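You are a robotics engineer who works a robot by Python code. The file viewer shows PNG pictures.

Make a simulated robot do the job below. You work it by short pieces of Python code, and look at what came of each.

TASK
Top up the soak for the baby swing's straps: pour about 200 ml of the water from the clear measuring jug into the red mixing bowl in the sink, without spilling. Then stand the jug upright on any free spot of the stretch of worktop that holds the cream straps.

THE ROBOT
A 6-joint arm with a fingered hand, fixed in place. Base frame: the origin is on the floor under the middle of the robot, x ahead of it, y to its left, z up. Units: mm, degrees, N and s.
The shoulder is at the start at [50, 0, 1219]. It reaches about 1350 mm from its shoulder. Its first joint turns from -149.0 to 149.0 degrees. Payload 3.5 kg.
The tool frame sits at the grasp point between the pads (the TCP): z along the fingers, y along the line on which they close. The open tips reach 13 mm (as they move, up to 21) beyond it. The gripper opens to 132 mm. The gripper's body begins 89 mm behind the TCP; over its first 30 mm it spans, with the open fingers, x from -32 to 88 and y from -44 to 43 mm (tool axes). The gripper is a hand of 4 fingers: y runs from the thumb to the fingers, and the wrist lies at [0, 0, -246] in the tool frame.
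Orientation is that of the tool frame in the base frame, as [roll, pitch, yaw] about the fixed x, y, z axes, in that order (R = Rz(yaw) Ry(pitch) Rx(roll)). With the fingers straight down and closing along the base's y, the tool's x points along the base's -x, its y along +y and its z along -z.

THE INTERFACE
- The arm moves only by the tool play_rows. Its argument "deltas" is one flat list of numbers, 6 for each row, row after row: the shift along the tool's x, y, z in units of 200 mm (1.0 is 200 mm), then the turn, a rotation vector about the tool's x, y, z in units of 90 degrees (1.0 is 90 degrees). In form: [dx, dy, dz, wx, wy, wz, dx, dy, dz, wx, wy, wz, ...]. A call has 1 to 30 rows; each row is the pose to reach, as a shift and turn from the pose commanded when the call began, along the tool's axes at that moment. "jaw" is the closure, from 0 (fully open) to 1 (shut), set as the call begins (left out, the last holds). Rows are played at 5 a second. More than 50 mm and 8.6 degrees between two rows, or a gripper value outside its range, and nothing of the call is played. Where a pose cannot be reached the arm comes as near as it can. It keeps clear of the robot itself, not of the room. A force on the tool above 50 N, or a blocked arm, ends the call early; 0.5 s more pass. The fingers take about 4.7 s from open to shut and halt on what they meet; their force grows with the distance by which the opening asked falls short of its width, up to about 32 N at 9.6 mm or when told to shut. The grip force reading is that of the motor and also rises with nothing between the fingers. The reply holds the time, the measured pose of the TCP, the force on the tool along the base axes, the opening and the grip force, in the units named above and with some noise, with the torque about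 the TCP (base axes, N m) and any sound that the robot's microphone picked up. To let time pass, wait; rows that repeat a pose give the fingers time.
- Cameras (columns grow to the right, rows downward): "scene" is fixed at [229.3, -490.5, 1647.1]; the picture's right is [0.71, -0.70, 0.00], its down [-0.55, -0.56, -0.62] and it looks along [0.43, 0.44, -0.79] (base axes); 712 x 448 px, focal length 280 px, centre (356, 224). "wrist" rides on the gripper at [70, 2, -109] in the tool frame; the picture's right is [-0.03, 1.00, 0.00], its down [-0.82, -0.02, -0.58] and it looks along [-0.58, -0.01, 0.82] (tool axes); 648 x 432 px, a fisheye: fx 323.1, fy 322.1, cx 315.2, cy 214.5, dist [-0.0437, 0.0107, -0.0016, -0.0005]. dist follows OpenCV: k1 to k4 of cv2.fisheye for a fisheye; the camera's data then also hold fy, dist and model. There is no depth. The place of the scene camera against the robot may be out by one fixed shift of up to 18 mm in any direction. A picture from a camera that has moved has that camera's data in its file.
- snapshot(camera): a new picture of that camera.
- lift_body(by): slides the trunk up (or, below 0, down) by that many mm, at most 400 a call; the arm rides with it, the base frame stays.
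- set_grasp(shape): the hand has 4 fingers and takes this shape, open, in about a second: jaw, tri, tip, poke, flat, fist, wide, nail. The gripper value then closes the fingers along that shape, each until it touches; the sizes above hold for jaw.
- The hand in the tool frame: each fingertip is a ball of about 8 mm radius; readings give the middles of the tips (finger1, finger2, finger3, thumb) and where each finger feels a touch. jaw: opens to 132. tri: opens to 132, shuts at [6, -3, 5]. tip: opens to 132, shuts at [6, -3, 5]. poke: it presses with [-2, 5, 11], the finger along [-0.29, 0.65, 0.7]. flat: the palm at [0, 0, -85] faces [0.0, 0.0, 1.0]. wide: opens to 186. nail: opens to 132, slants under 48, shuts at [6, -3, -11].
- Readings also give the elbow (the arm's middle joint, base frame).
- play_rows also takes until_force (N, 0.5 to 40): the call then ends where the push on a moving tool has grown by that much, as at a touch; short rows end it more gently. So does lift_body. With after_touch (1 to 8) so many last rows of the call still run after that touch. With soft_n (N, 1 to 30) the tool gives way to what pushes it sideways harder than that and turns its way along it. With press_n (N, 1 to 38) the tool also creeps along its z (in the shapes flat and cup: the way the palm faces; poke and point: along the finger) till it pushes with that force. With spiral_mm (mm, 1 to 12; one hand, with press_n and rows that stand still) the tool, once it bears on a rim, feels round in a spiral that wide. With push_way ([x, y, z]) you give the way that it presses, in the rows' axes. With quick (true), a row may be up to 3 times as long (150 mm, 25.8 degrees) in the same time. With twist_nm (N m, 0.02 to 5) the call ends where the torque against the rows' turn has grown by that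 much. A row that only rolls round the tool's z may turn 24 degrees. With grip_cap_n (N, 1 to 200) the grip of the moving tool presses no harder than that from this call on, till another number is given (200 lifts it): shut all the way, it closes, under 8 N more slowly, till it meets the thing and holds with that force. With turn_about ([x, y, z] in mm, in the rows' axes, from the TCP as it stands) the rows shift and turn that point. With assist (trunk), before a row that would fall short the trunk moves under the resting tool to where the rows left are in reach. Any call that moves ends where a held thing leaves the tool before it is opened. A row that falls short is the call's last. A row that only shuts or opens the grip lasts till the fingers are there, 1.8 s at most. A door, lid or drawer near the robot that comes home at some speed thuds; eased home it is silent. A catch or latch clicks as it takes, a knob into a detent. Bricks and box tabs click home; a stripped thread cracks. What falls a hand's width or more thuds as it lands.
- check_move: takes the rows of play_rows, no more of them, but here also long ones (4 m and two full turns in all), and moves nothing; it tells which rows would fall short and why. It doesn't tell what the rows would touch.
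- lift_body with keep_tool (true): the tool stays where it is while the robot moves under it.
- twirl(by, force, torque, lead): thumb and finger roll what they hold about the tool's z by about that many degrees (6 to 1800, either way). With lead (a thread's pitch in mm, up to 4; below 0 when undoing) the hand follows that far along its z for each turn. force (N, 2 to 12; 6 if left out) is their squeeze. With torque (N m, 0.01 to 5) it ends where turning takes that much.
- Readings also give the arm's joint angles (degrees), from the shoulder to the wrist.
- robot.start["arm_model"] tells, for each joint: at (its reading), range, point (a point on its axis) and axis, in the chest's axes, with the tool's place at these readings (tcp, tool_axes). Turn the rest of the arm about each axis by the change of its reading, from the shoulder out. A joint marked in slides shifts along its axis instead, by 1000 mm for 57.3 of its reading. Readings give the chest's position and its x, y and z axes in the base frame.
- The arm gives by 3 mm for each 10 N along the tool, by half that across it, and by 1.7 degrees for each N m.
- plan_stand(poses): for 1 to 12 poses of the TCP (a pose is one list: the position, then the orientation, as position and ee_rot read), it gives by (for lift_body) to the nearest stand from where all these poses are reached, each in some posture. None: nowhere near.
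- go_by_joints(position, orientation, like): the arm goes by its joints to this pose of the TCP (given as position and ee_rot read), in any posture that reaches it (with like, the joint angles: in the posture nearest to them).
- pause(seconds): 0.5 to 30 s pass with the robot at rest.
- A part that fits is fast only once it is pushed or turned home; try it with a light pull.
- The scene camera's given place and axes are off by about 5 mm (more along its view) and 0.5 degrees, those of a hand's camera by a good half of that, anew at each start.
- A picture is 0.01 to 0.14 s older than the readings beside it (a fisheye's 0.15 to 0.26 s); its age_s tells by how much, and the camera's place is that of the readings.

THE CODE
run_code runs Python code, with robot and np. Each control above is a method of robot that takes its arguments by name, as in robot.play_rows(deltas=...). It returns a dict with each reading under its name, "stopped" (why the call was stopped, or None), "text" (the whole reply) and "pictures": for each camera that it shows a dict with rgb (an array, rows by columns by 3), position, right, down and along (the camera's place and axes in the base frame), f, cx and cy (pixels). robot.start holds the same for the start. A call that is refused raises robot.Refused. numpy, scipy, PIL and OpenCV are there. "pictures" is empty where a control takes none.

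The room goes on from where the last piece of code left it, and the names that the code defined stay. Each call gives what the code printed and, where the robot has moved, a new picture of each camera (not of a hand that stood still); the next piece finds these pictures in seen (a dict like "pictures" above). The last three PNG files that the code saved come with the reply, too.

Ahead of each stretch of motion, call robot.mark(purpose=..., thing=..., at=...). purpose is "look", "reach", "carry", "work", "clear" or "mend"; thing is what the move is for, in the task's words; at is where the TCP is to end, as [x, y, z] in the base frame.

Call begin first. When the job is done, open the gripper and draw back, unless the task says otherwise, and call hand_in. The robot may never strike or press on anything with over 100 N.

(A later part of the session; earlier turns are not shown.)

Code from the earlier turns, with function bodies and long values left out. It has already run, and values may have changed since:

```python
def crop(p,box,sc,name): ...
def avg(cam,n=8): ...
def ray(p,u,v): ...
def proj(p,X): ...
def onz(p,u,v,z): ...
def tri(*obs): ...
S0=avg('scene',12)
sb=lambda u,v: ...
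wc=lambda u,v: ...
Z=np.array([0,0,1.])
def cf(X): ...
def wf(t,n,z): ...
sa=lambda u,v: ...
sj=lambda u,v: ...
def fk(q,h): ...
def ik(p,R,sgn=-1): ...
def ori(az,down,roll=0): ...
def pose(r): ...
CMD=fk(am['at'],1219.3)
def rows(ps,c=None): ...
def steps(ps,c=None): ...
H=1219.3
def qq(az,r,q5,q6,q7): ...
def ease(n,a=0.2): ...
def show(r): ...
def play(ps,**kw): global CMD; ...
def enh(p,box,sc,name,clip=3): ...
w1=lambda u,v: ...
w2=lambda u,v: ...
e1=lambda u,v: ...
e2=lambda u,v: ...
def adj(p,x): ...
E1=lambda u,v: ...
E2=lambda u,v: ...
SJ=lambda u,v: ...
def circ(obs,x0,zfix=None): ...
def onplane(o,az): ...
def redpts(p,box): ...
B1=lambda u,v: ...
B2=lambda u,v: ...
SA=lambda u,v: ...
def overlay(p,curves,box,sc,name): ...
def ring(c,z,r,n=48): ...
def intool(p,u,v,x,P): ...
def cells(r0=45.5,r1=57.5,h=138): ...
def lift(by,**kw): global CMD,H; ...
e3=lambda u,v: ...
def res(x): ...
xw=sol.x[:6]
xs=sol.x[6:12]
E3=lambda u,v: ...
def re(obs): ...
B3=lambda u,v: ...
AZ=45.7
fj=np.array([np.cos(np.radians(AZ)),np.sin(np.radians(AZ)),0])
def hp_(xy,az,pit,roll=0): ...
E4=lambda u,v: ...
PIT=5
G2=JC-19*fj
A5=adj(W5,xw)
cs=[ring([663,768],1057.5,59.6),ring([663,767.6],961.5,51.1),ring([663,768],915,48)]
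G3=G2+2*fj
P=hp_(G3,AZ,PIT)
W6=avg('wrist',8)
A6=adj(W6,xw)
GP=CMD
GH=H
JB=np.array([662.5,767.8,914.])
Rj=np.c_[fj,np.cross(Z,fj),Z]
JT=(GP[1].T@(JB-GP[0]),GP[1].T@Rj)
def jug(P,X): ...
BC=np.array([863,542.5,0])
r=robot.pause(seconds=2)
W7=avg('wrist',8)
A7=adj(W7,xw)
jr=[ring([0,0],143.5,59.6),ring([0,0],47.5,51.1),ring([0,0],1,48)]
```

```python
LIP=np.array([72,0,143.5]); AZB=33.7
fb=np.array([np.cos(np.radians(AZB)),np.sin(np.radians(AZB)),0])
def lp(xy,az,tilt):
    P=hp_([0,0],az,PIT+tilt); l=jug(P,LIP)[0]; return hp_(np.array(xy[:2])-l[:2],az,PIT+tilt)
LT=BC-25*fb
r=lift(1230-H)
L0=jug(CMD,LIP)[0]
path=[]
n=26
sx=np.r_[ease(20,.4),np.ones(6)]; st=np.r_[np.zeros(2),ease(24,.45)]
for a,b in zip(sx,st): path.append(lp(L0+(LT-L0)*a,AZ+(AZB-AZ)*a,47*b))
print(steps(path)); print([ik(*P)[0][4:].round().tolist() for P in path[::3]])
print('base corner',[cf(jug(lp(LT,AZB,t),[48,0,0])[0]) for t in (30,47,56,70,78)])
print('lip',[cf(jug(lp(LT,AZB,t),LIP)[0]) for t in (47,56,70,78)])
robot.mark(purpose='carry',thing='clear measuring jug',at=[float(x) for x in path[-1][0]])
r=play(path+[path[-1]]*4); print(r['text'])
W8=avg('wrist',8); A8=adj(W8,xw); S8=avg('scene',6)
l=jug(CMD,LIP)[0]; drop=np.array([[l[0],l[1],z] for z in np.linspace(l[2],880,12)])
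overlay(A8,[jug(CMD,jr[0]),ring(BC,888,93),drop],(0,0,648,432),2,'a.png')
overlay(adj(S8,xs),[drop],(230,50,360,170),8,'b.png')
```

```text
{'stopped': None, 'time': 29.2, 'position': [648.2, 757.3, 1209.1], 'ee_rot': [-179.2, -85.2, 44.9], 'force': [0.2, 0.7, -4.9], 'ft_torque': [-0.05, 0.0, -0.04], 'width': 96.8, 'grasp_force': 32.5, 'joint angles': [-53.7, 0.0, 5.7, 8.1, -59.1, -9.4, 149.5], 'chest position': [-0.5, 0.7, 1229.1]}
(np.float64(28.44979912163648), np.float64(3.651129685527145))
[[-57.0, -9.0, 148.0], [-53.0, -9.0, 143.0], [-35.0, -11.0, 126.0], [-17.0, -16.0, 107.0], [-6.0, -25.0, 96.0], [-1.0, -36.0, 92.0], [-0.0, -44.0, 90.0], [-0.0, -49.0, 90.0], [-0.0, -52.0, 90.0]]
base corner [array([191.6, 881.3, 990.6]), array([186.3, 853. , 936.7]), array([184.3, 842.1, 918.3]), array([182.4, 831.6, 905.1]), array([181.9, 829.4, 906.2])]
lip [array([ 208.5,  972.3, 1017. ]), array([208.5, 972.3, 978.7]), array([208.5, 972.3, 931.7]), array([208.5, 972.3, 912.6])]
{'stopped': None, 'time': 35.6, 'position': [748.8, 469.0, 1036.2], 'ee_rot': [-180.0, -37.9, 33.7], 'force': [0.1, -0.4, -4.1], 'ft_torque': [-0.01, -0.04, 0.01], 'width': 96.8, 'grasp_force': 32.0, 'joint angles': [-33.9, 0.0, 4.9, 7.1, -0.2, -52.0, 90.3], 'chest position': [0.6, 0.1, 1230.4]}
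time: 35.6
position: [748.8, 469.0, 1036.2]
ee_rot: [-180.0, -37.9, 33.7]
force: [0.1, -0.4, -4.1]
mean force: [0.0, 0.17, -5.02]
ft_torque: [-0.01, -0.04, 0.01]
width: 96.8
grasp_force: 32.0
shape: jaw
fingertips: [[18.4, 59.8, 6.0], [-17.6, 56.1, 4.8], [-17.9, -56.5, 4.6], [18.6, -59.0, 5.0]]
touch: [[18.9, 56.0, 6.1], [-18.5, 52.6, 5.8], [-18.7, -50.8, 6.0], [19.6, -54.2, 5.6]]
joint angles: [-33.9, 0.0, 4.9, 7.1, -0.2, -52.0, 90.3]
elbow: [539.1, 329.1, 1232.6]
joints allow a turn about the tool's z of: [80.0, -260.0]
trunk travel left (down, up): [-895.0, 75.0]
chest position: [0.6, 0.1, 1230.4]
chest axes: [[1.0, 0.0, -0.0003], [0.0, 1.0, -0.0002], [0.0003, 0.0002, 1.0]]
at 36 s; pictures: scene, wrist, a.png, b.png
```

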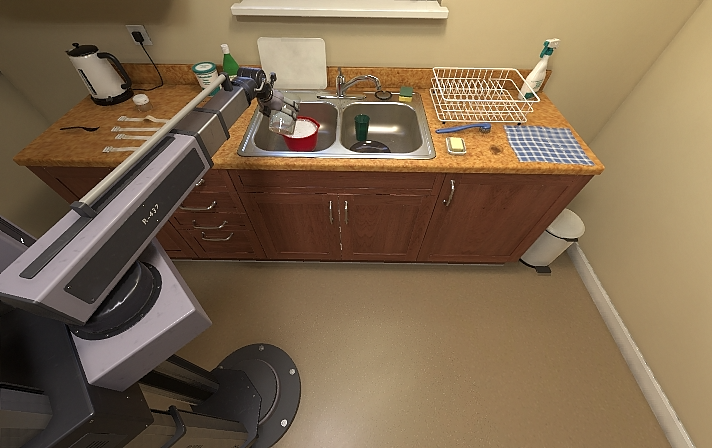

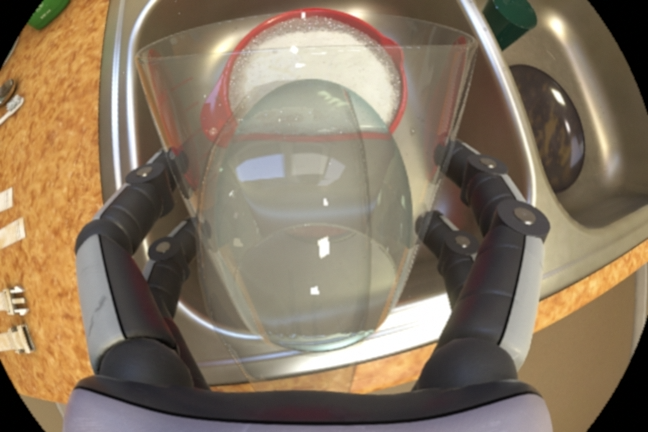

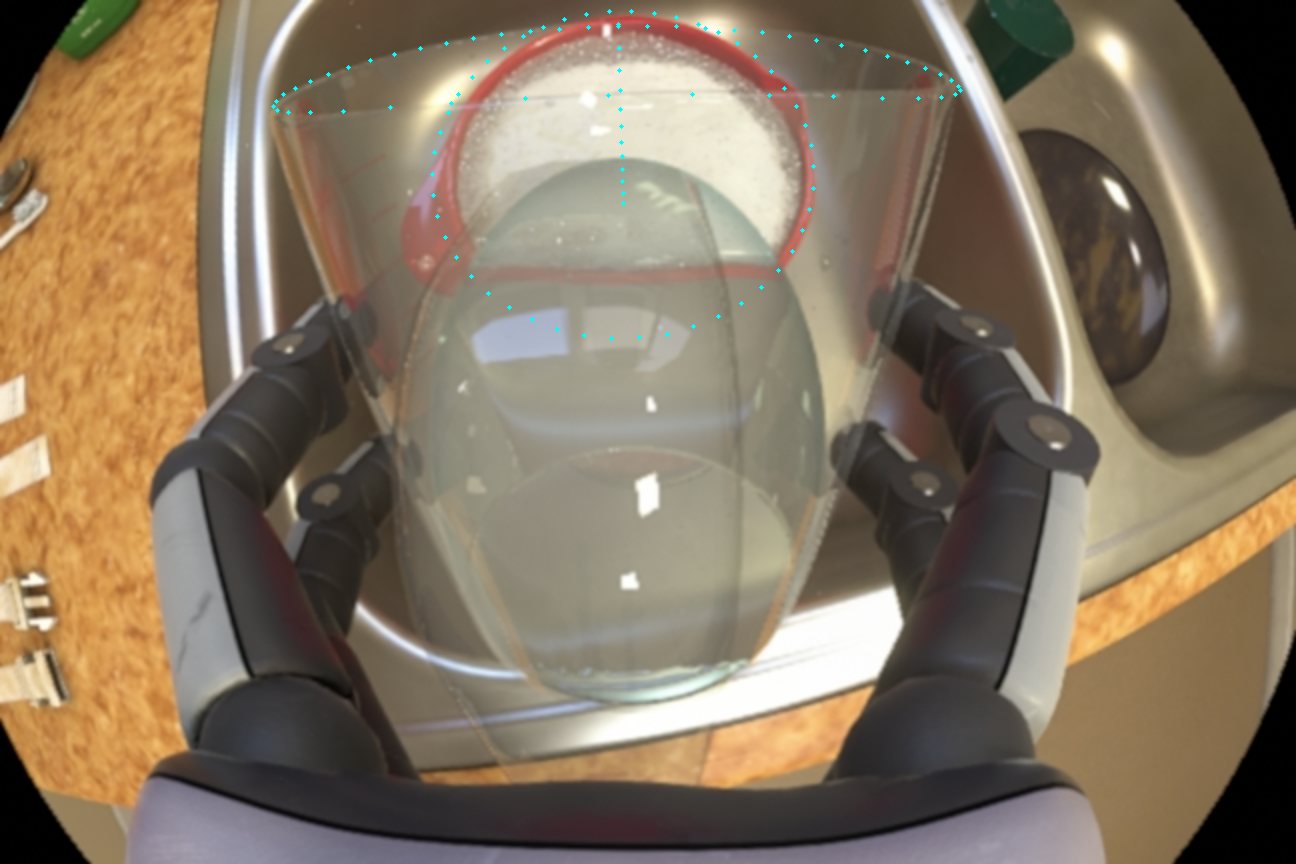

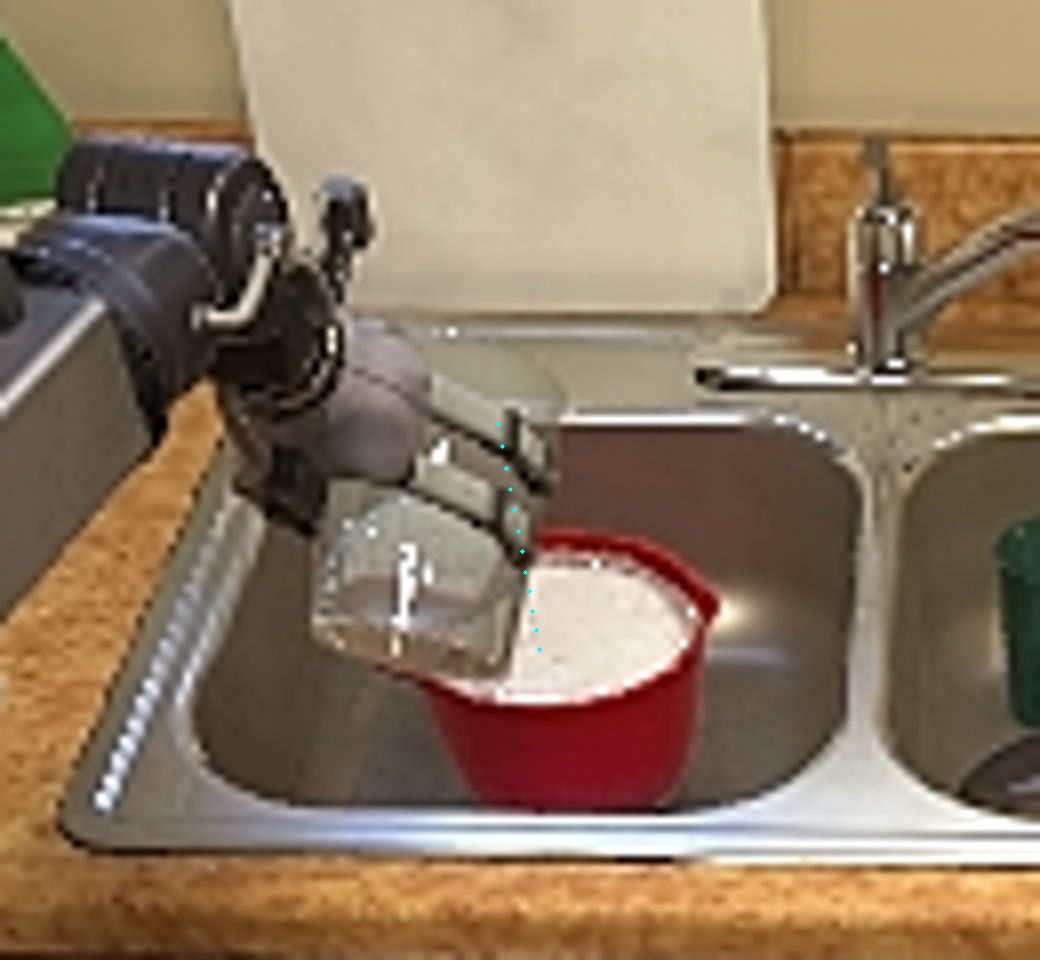

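```python
TILT=47; WF=4.95
LT=BC-22*fb+2*np.cross(fb,Z)
def tilt_to(t,n,hold=0,a=.25):
    global TILT
    ps=[lp(LT,AZB,TILT+(t-TILT)*s) for s in ease(n,a)]
    r=play(ps+[ps[-1]]*hold); TILT=t; return r
def gone(r): return round((WF+r['mean force'][2])/9.81*1000)
robot.mark(purpose='work',thing='pour water from the clear measuring jug into the red mixing bowl',at=[float(x) for x in lp(LT,AZB,69)[0]])
r=tilt_to(63,16,5); print(r['text']); print(gone(r))
r=robot.pause(seconds=1); print(gone(r))
W9=robot.snapshot(camera='wrist')['pictures']['wrist']; S9=robot.snapshot(camera='scene')['pictures']['scene']
crop(W9,(0,0,648,432),2,'a.png');crop(S9,(230,50,360,170),8,'b.png')
```

```text
{'stopped': None, 'time': 40.3, 'position': [760.7, 474.7, 1003.1], 'ee_rot': [180.0, -22.2, 33.7], 'force': [0.1, 0.9, -4.0], 'ft_torque': [-0.04, 0.01, -0.07], 'width': 96.6, 'grasp_force': 32.3, 'joint angles': [-33.8, 0.0, 7.0, 9.1, -0.1, -67.8, 90.2], 'chest position': [0.5, 0.1, 1230.3]}
time: 40.3
position: [760.7, 474.7, 1003.1]
ee_rot: [180.0, -22.2, 33.7]
force: [0.1, 0.9, -4.0]
mean force: [0.16, 0.11, -4.41]
ft_torque: [-0.04, 0.01, -0.07]
width: 96.6
grasp_force: 32.3
shape: jaw
fingertips: [[18.4, 59.8, 6.0], [-17.6, 56.1, 4.8], [-17.9, -56.5, 4.6], [18.6, -59.0, 5.0]]
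touch: [[19.2, 55.2, 6.1], [-18.2, 51.7, 6.1], [-18.3, -51.0, 5.8], [18.3, -54.0, 6.0]]
joint angles: [-33.8, 0.0, 7.0, 9.1, -0.1, -67.8, 90.2]
elbow: [598.0, 365.0, 1231.1]
joints allow a turn about the tool's z of: [80.0, -260.0]
trunk travel left (down, up): [-895.0, 75.0]
chest position: [0.5, 0.1, 1230.3]
chest axes: [[1.0, 0.0, -0.0003], [0.0, 1.0, -0.0002], [0.0003, 0.0002, 1.0]]
55
74
at 41 s; pictures: scene, wrist, a.png, b.png
```

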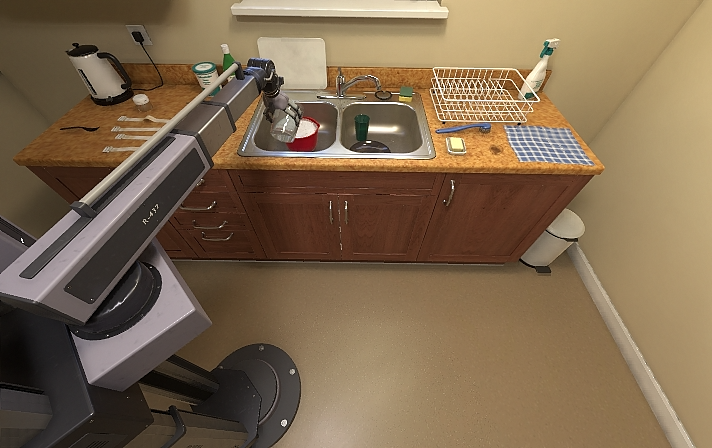

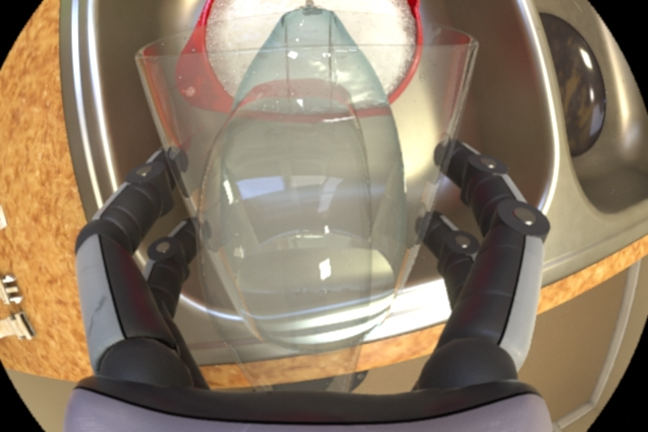

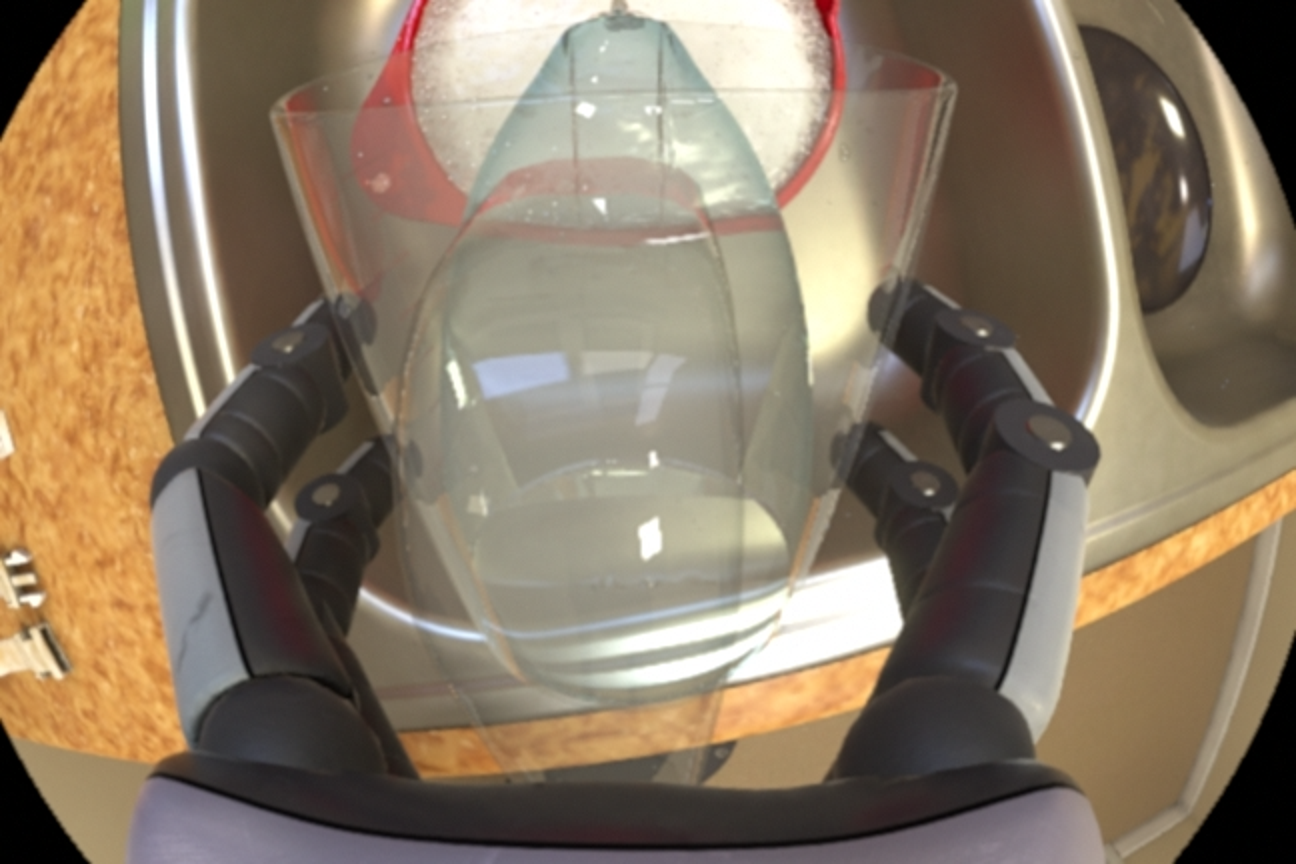

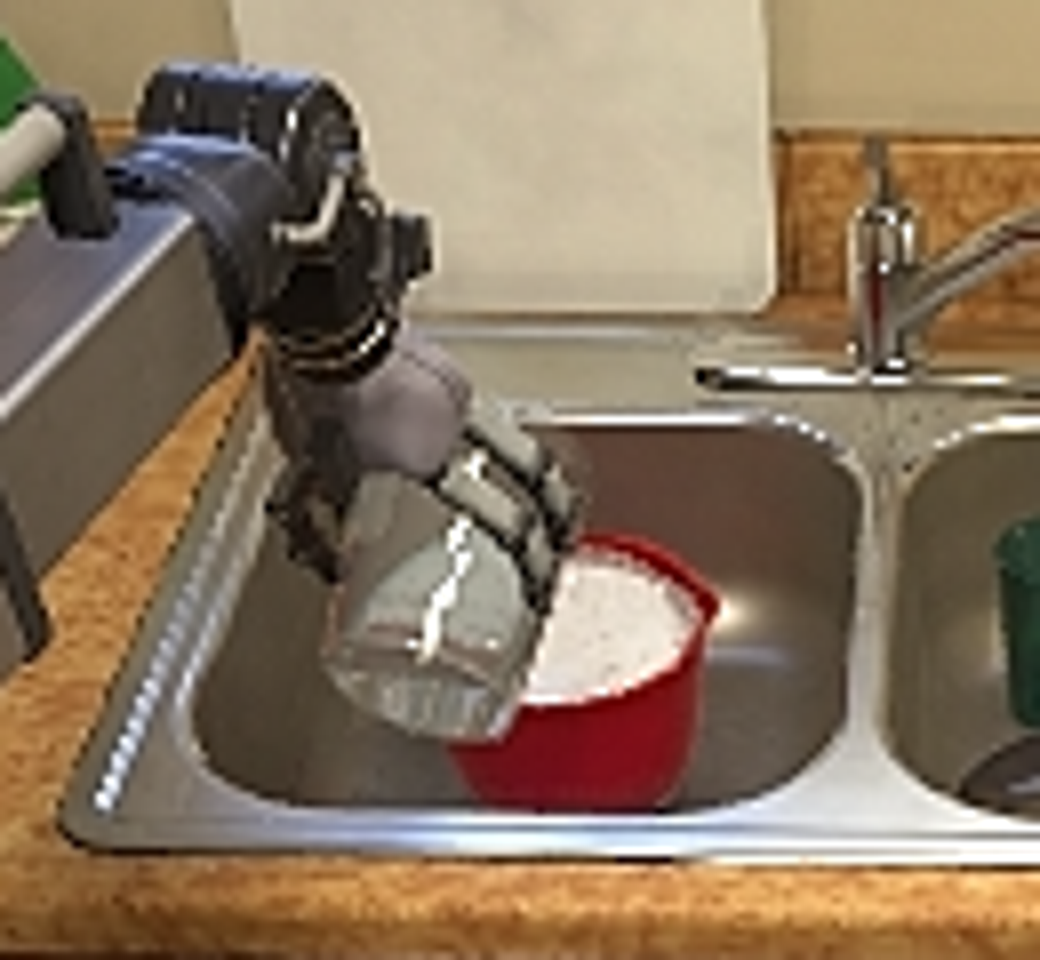

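```python
log=[]
r=tilt_to(68.5,9,4); g_=gone(r); log.append((r['time'],TILT,g_))
for i in range(8):
    if g_>=192: break
    if i>0 and g_<182 and TILT<73:
        r=tilt_to(TILT+min(2,max(.6,(192-g_)/18)),3,0)
    r=robot.pause(seconds=0.8); g_=gone(r); log.append((r['time'],TILT,g_))
r=tilt_to(52,7)
r=robot.pause(seconds=2); print(log, 'gone',gone(r), r['mean force'])
W10=avg('wrist',4); S10=avg('scene',4)
crop(W10,(0,0,648,432),2,'a.png');crop(S10,(230,50,360,170),8,'b.png')
```

```text
{'stopped': None, 'time': 44.0, 'position': [764.5, 475.9, 995.0], 'ee_rot': [-179.8, -16.7, 33.6], 'force': [0.2, 0.7, -3.9], 'ft_torque': [-0.02, -0.01, 0.01], 'width': 96.6, 'grasp_force': 32.0, 'joint angles': [-33.7, 0.0, 7.8, 9.9, 0.2, -73.3, 90.1], 'chest position': [0.5, 0.1, 1230.3]}
{'stopped': None, 'time': 46.4, 'position': [766.6, 478.5, 992.9], 'ee_rot': [-179.8, -14.4, 33.7], 'force': [0.3, -0.4, -2.7], 'ft_torque': [0.0, -0.02, 0.02], 'width': 96.6, 'grasp_force': 32.0, 'joint angles': [-33.7, 0.0, 8.1, 10.2, 0.2, -75.5, 90.1], 'chest position': [0.5, 0.1, 1230.3]}
{'stopped': None, 'time': 49.5, 'position': [753.0, 469.5, 1024.1], 'ee_rot': [-179.9, -33.1, 33.5], 'force': [-0.6, 0.2, -2.7], 'ft_torque': [0.0, -0.02, 0.01], 'width': 96.6, 'grasp_force': 32.2, 'joint angles': [-33.8, 0.0, 5.6, 7.7, 0.0, -57.0, 90.2], 'chest position': [0.4, -0.0, 1230.3]}
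[(44.0, 68.5, 114), (45.0, 68.5, 150), (47.4, 70.5, 209)] gone 226 [-0.02, 0.01, -2.73]
at 51 s; pictures: scene, wrist, a.png, b.png
```

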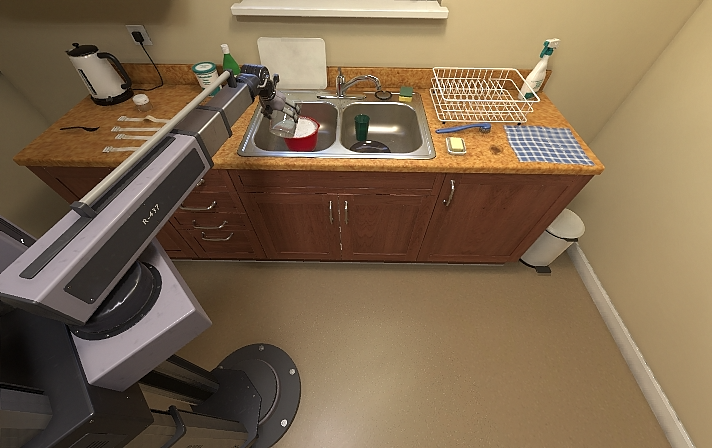

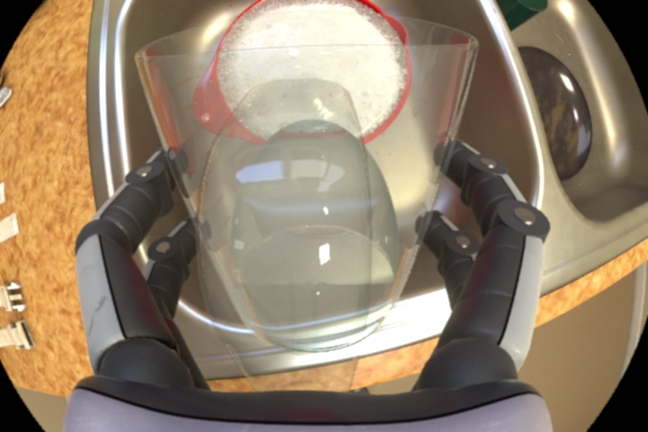

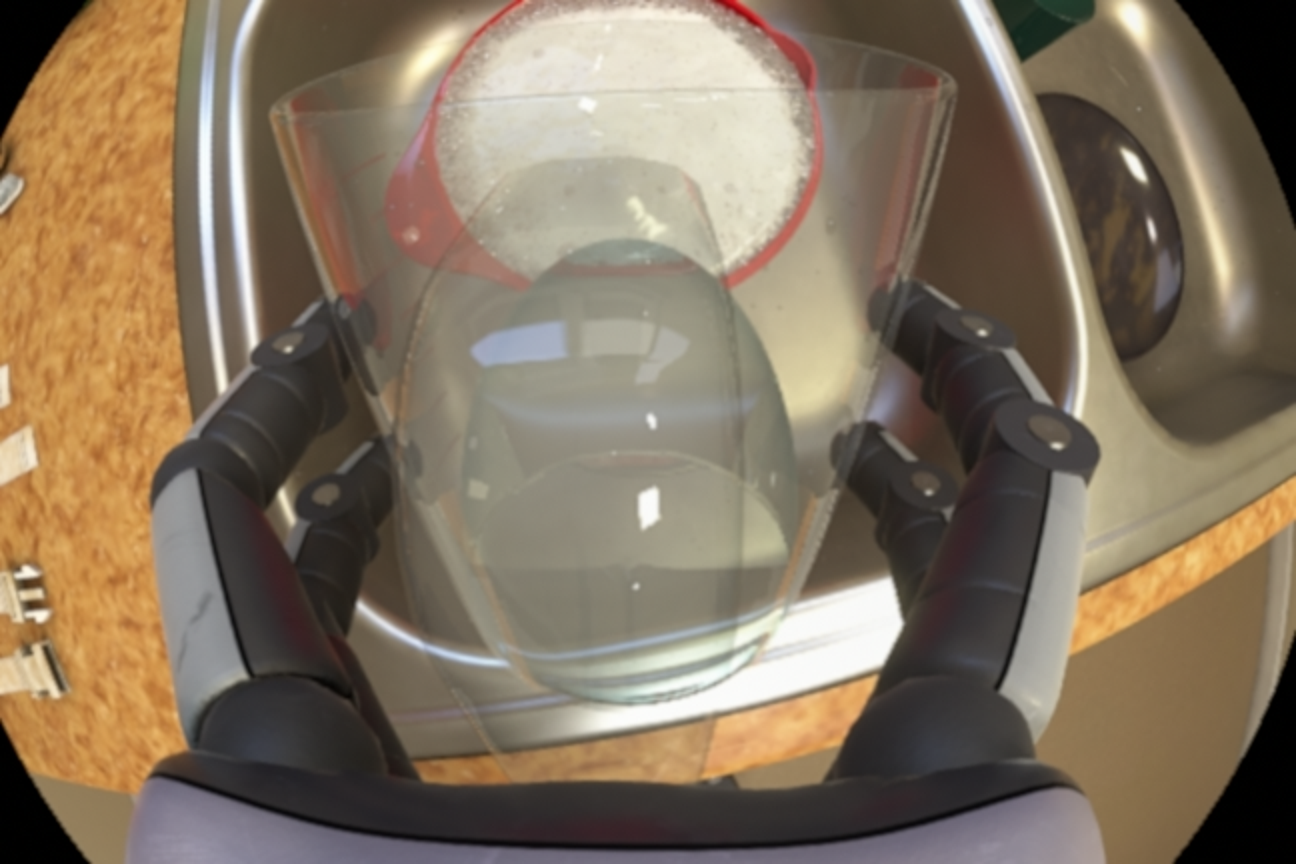

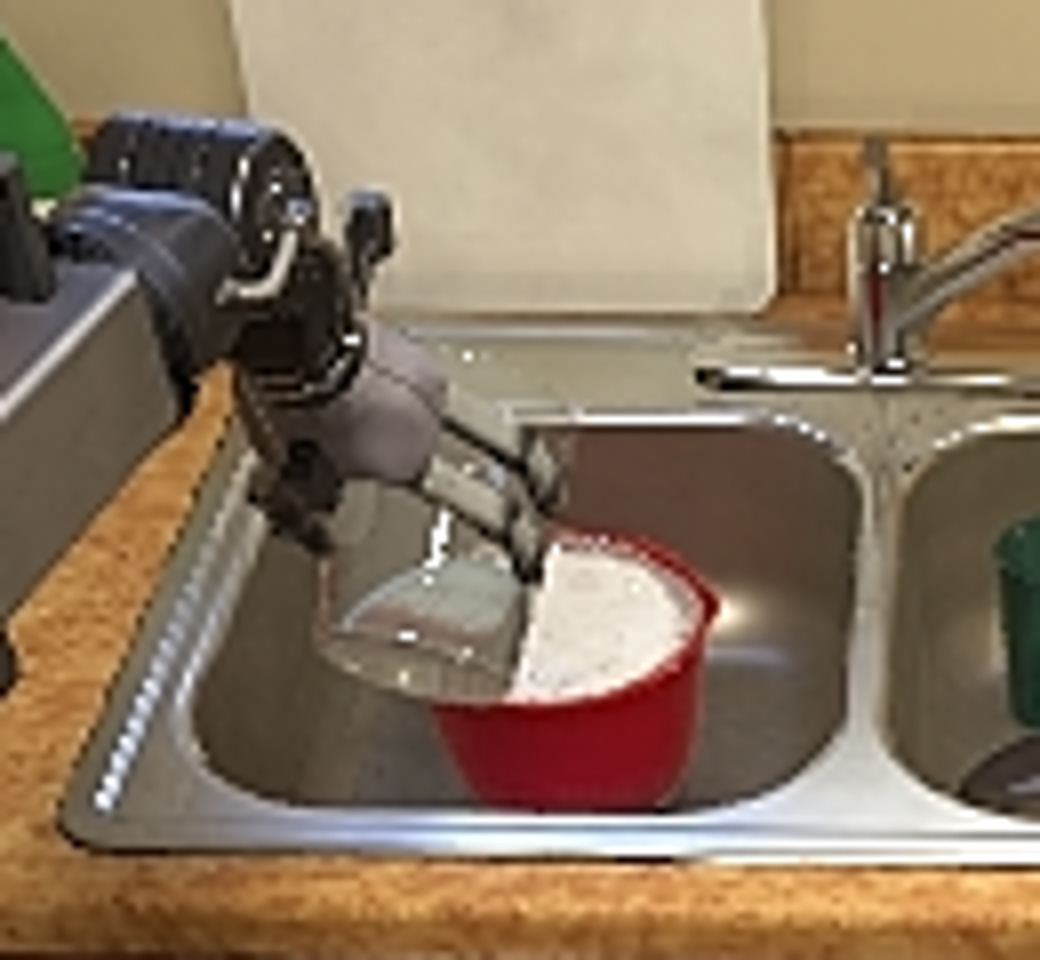

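```python
robot.mark(purpose='carry',thing='clear measuring jug',at=[float(x) for x in GP[0]])
st=np.r_[ease(22,.45),np.ones(2)]; sx=np.r_[np.zeros(5),ease(19,.4)]
path=[lp(LT+(L0-LT)*a,AZB+(AZ-AZB)*a,52*(1-b)) for a,b in zip(sx,st)]
print(steps(path),path[-1][0],GP[0])
r=play(path)
r=lift(GH+12-H)
print(r['text'])
W11=avg('wrist',6); A11=adj(W11,xw)
overlay(A11,[jug(CMD,c) for c in jr],(70,0,570,432),2,'a.png')
```

```text
(np.float64(30.964911770772154), np.float64(4.390072389593264)) [ 650.12694015  756.33322353 1208.52482499] [650.12694015 756.33322353 989.82482499]
{'stopped': None, 'time': 56.7, 'position': [648.2, 756.3, 1207.4], 'ee_rot': [179.5, -85.0, 45.9], 'force': [-1.1, -0.6, -3.2], 'ft_torque': [0.02, 0.05, 0.0], 'width': 96.6, 'grasp_force': 31.5, 'joint angles': [-53.7, 0.0, 6.0, 7.9, -58.5, -9.6, 148.8], 'chest position': [1.8, 0.6, 1230.2]}
{'stopped': None, 'time': 59.5, 'position': [648.5, 757.8, 1001.5], 'ee_rot': [179.5, -84.9, 45.9], 'force': [0.9, 0.2, -3.1], 'ft_torque': [-0.06, 0.01, 0.02], 'width': 96.6, 'grasp_force': 31.6, 'joint angles': [-53.7, 0.0, 5.9, 7.9, -58.0, -9.6, 148.3], 'chest position': [-0.3, 0.6, 1023.2]}
time: 59.5
position: [648.5, 757.8, 1001.5]
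ee_rot: [179.5, -84.9, 45.9]
force: [0.9, 0.2, -3.1]
ft_torque: [-0.06, 0.01, 0.02]
width: 96.6
grasp_force: 31.6
shape: jaw
fingertips: [[18.4, 59.8, 6.0], [-17.3, 56.8, 4.9], [-17.9, -56.5, 4.6], [17.9, -59.1, 6.4]]
touch: [[18.8, 55.0, 6.3], [-18.4, 51.8, 6.0], [-18.6, -50.6, 5.8], [18.7, -54.5, 6.0]]
joint angles: [-53.7, 0.0, 5.9, 7.9, -58.0, -9.6, 148.3]
elbow: [418.4, 499.1, 1022.6]
trunk travel left (down, up): [-688.0, 282.0]
chest position: [-0.3, 0.6, 1023.2]
chest axes: [[1.0, 0.0, -0.0001], [0.0, 1.0, -0.0001], [0.0001, 0.0001, 1.0]]
at 59 s; pictures: scene, wrist, a.png
```

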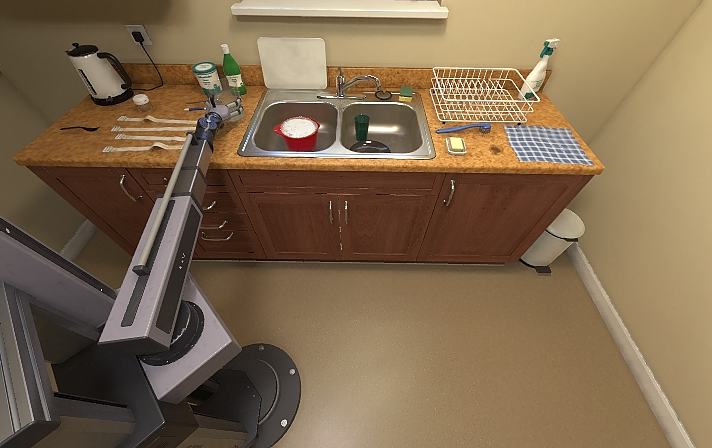

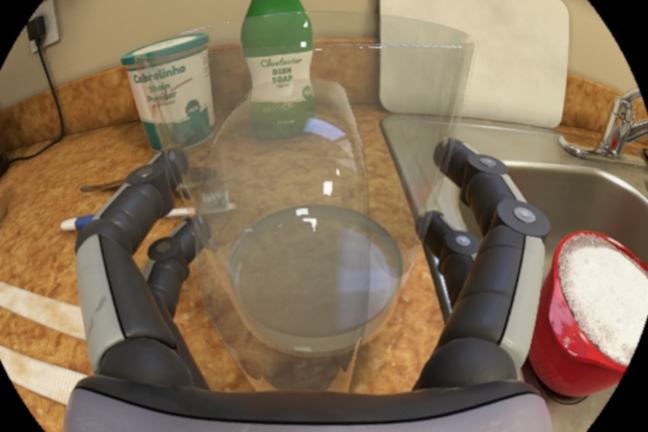

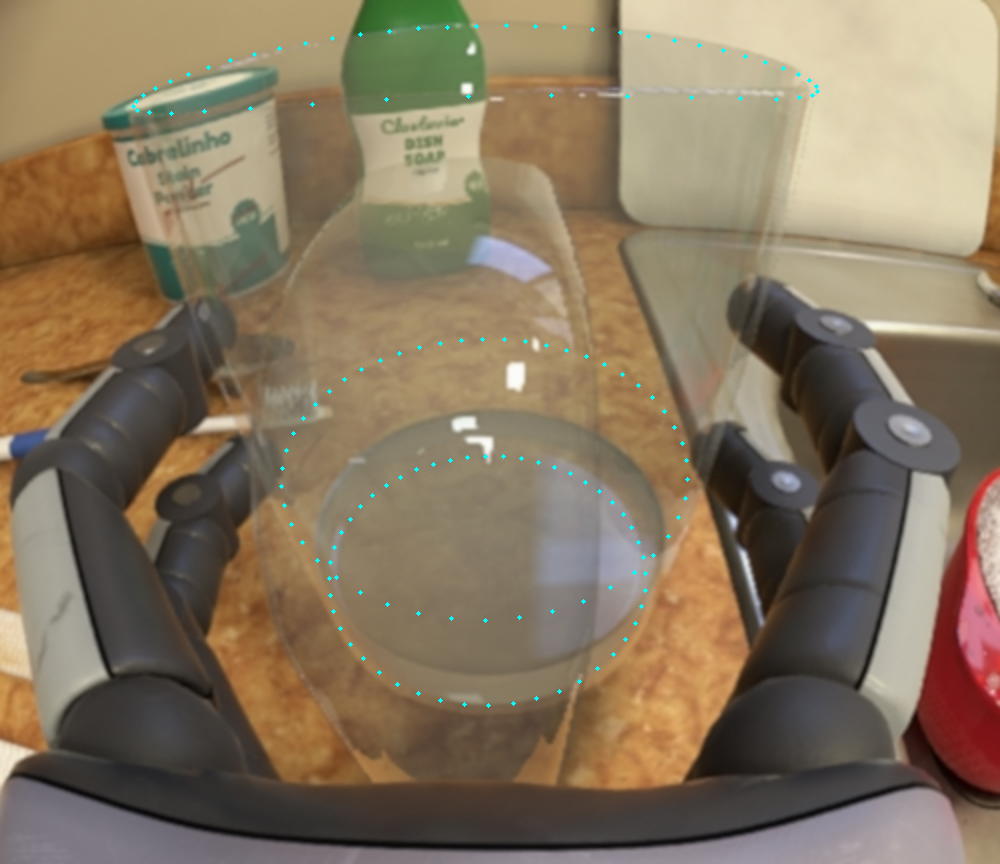

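```python
z_before=r['chest position'][2]
r=robot.lift_body(by=-15,until_force=2.5); print(r['text'])
```

```text
time: 61.1
position: [649.1, 757.6, 990.1]
ee_rot: [179.9, -85.0, 45.6]
force: [-0.5, -0.2, -3.8]
ft_torque: [-0.05, 0.04, -0.02]
width: 96.6
grasp_force: 31.7
shape: jaw
fingertips: [[18.4, 59.8, 6.0], [-17.3, 56.8, 4.9], [-17.9, -56.5, 4.6], [17.9, -59.1, 6.4]]
touch: [[19.6, 55.1, 5.8], [-17.7, 52.8, 6.3], [-18.1, -51.1, 6.7], [17.8, -53.6, 6.1]]
joint angles: [-53.7, 0.0, 6.0, 7.9, -58.2, -9.6, 148.6]
elbow: [419.4, 501.0, 1010.7]
trunk travel left (down, up): [-676.0, 294.0]
chest position: [-0.6, 0.0, 1011.9]
chest axes: [[1.0, 0.0, 0.0], [0.0, 1.0, 0.0], [0.0, 0.0, 1.0]]
stopped: the force on the tool changed by as much as was asked; the commanded pose is now the measured one
at 61 s; pictures: scene, wrist
```

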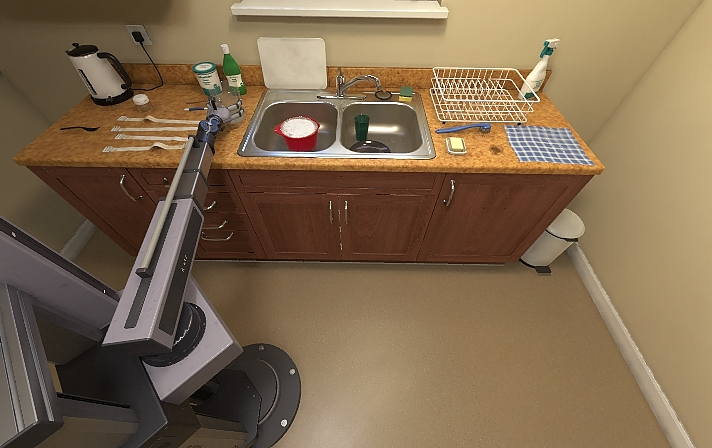

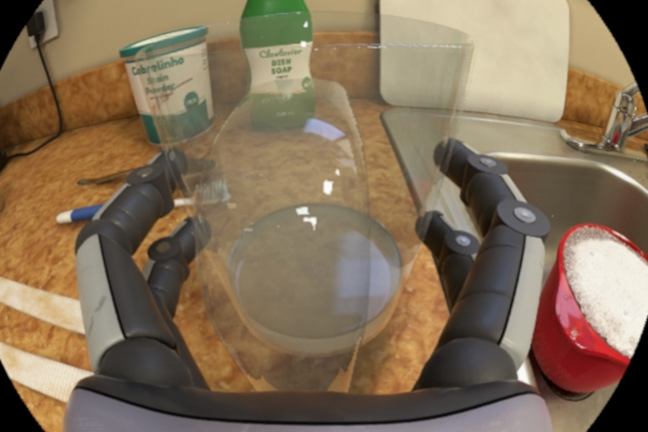

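```python
H=GH+0.6; CMD=hp_(G3,AZ,PIT)
path=[hp_(G3,AZ,PIT+.2)]*7+[hp_(G3-185*s*fj,AZ,PIT+.2) for s in ease(12,.35)]
robot.mark(purpose='clear',thing='clear measuring jug',at=[float(x) for x in path[-1][0]])
r=play(path,jaw=0.0); print(r['text'])
W12=avg('wrist',8); A12=adj(W12,xw); S12=avg('scene',10)
crop(W12,(220,20,420,170),6,'a.png')
a=np.vstack([S0['rgb'][30:175,50:350],S12['rgb'][30:175,50:350]]); crop(a,(0,0,300,290),4,'b.png')
crop(W12,(440,60,648,300),4,'c.png')
```

```text
{'stopped': None, 'time': 65.3, 'position': [520.0, 624.6, 989.1], 'ee_rot': [179.8, -84.5, 45.7], 'force': [-0.6, -0.1, 0.1], 'ft_torque': [-0.01, -0.01, -0.03], 'width': 131.1, 'grasp_force': 0.1, 'joint angles': [-56.5, 0.0, 0.8, 2.6, -63.4, -12.2, 153.9], 'chest position': [-0.6, 0.0, 1011.9]}
time: 65.3
position: [520.0, 624.6, 989.1]
ee_rot: [179.8, -84.5, 45.7]
force: [-0.6, -0.1, 0.1]
ft_torque: [-0.01, -0.01, -0.03]
width: 131.1
grasp_force: 0.1
shape: jaw
fingertips: [[18.4, 74.1, 5.3], [-17.6, 74.2, 4.7], [-17.7, -73.7, 4.7], [18.2, -74.6, 5.7]]
joint angles: [-56.5, 0.0, 0.8, 2.6, -63.4, -12.2, 153.9]
elbow: [292.5, 365.3, 1010.9]
joints allow a turn about the tool's z of: [20.0, -320.0]
trunk travel left (down, up): [-676.0, 294.0]
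chest position: [-0.6, 0.0, 1011.9]
chest axes: [[1.0, 0.0, 0.0], [0.0, 1.0, 0.0], [0.0, 0.0, 1.0]]
at 65 s; pictures: scene, wrist, a.png, b.png, c.png
```

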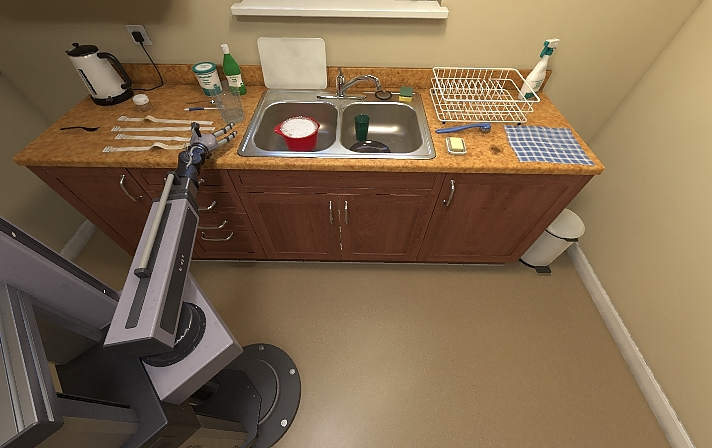

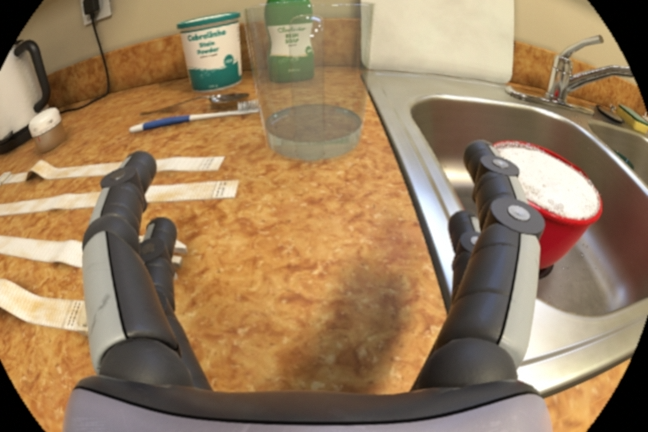

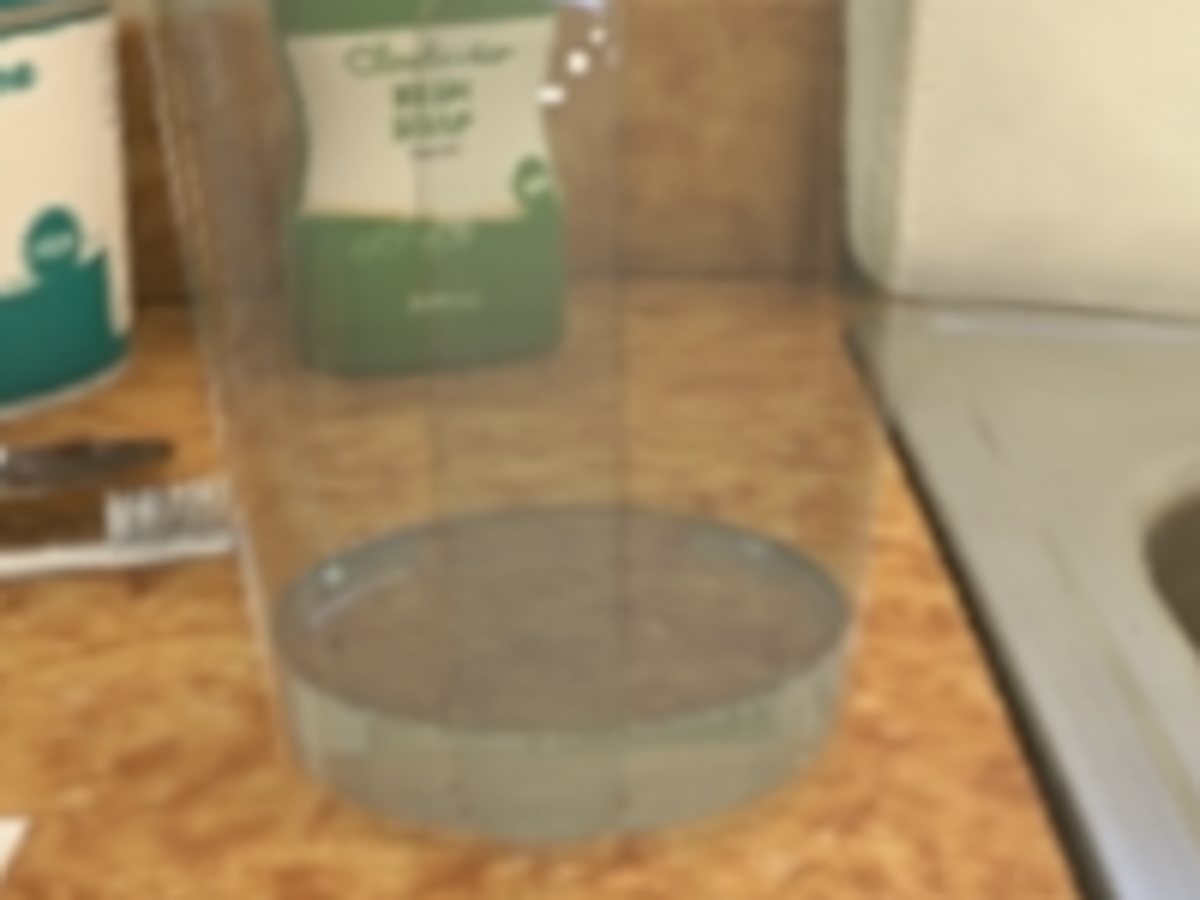

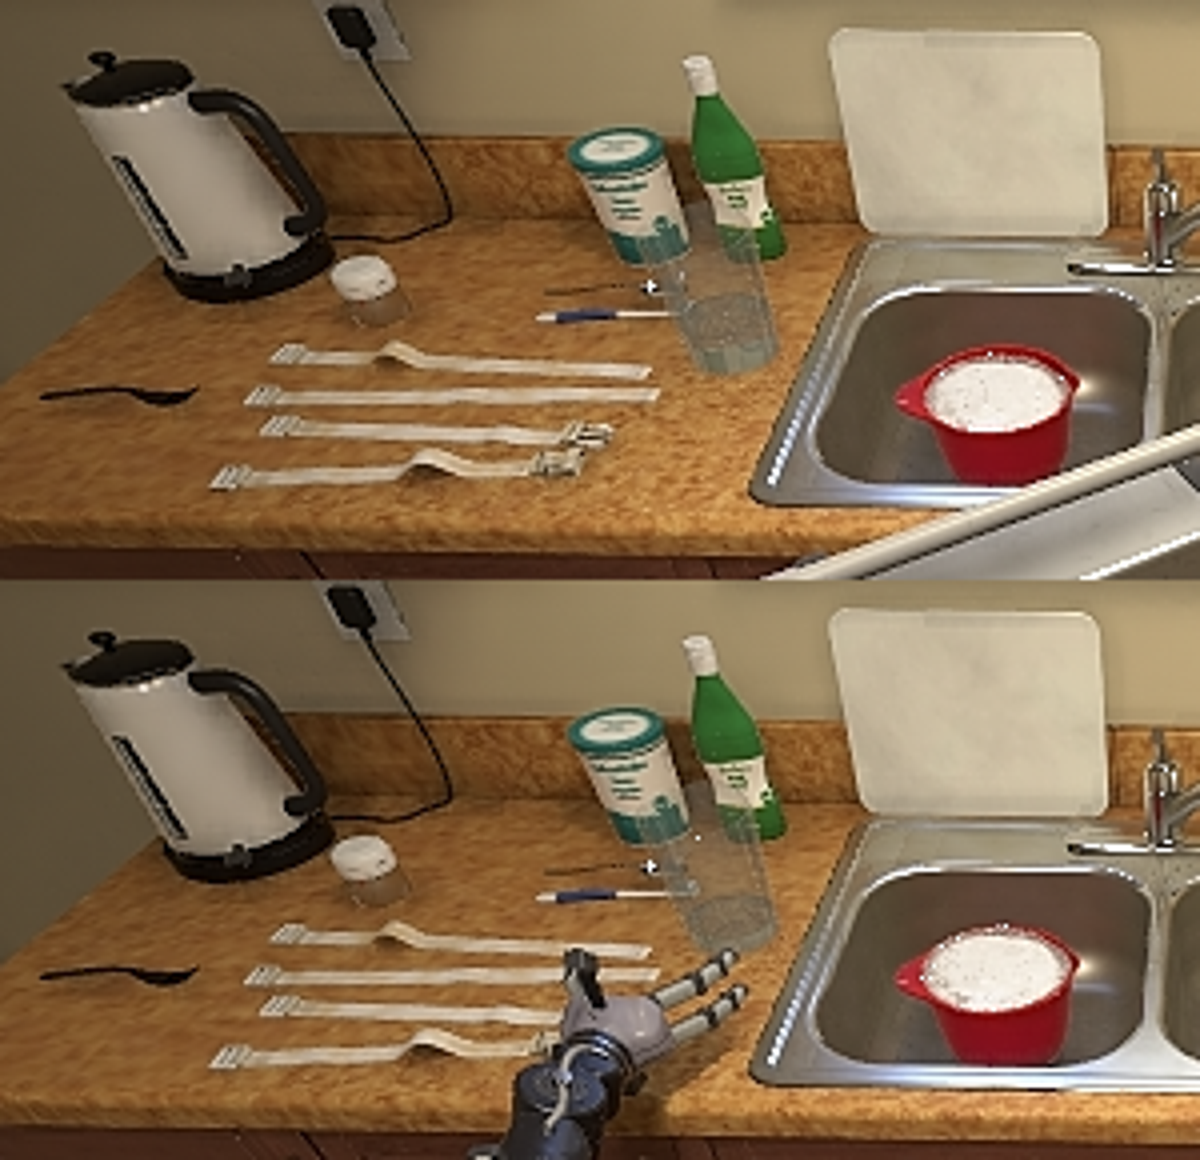

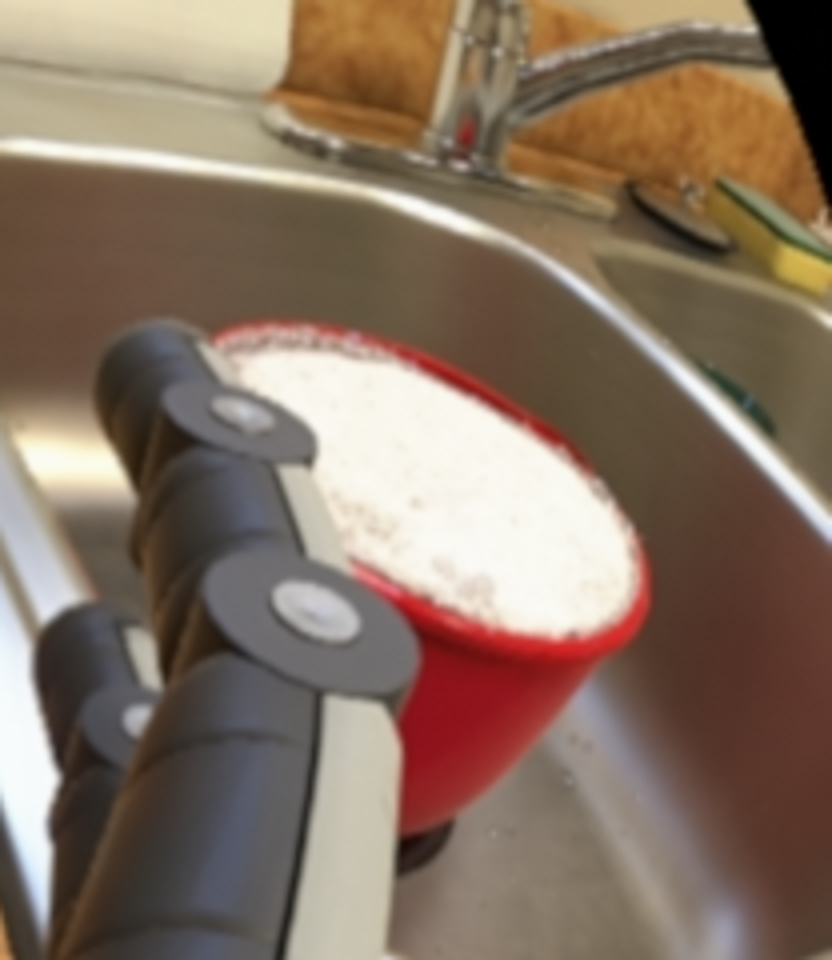

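```python
E12=lambda u,v:(A12,220+u/6-.5,20+v/6-.5)
A11b=dict(A11);A11b['position']=A11['position']-[0,0,12]
E11=lambda u,v:(A11b,70+u/2-.5,v/2-.5)
w=[E12(275,630),E12(330,560),E12(440,517),E12(560,504),E12(700,516),E12(800,555),E12(850,610),E12(790,680),E12(680,720),E12(540,734),E12(400,717),E12(310,680),E11(316,535),E11(490,409),E11(665,530),E11(490,676),E11(370,447),E11(610,445),E11(600,642),E11(380,642)]
x,e=circ(w,[662,768,935,48]);print(x,e)
h=961.5-x[2];print('ml',np.pi*h*(51.1**2+51.1*x[3]+x[3]**2)/3/1000)
```

```text
[662.8 766.4 935.9  48.7] [-0.2 -1.1  0.4  0.5  0.7 -0.5  0.1 -1.3  0.1  1.   0.6  0.1 -0.1  0.4
  0.1  0.7 -0.3 -0.4 -0.2 -0.6]
ml 200.2970902486746
at 65 s; pictures: none, as the robot has not moved
```

Request:
hand_in()

```text
Handed in.
```

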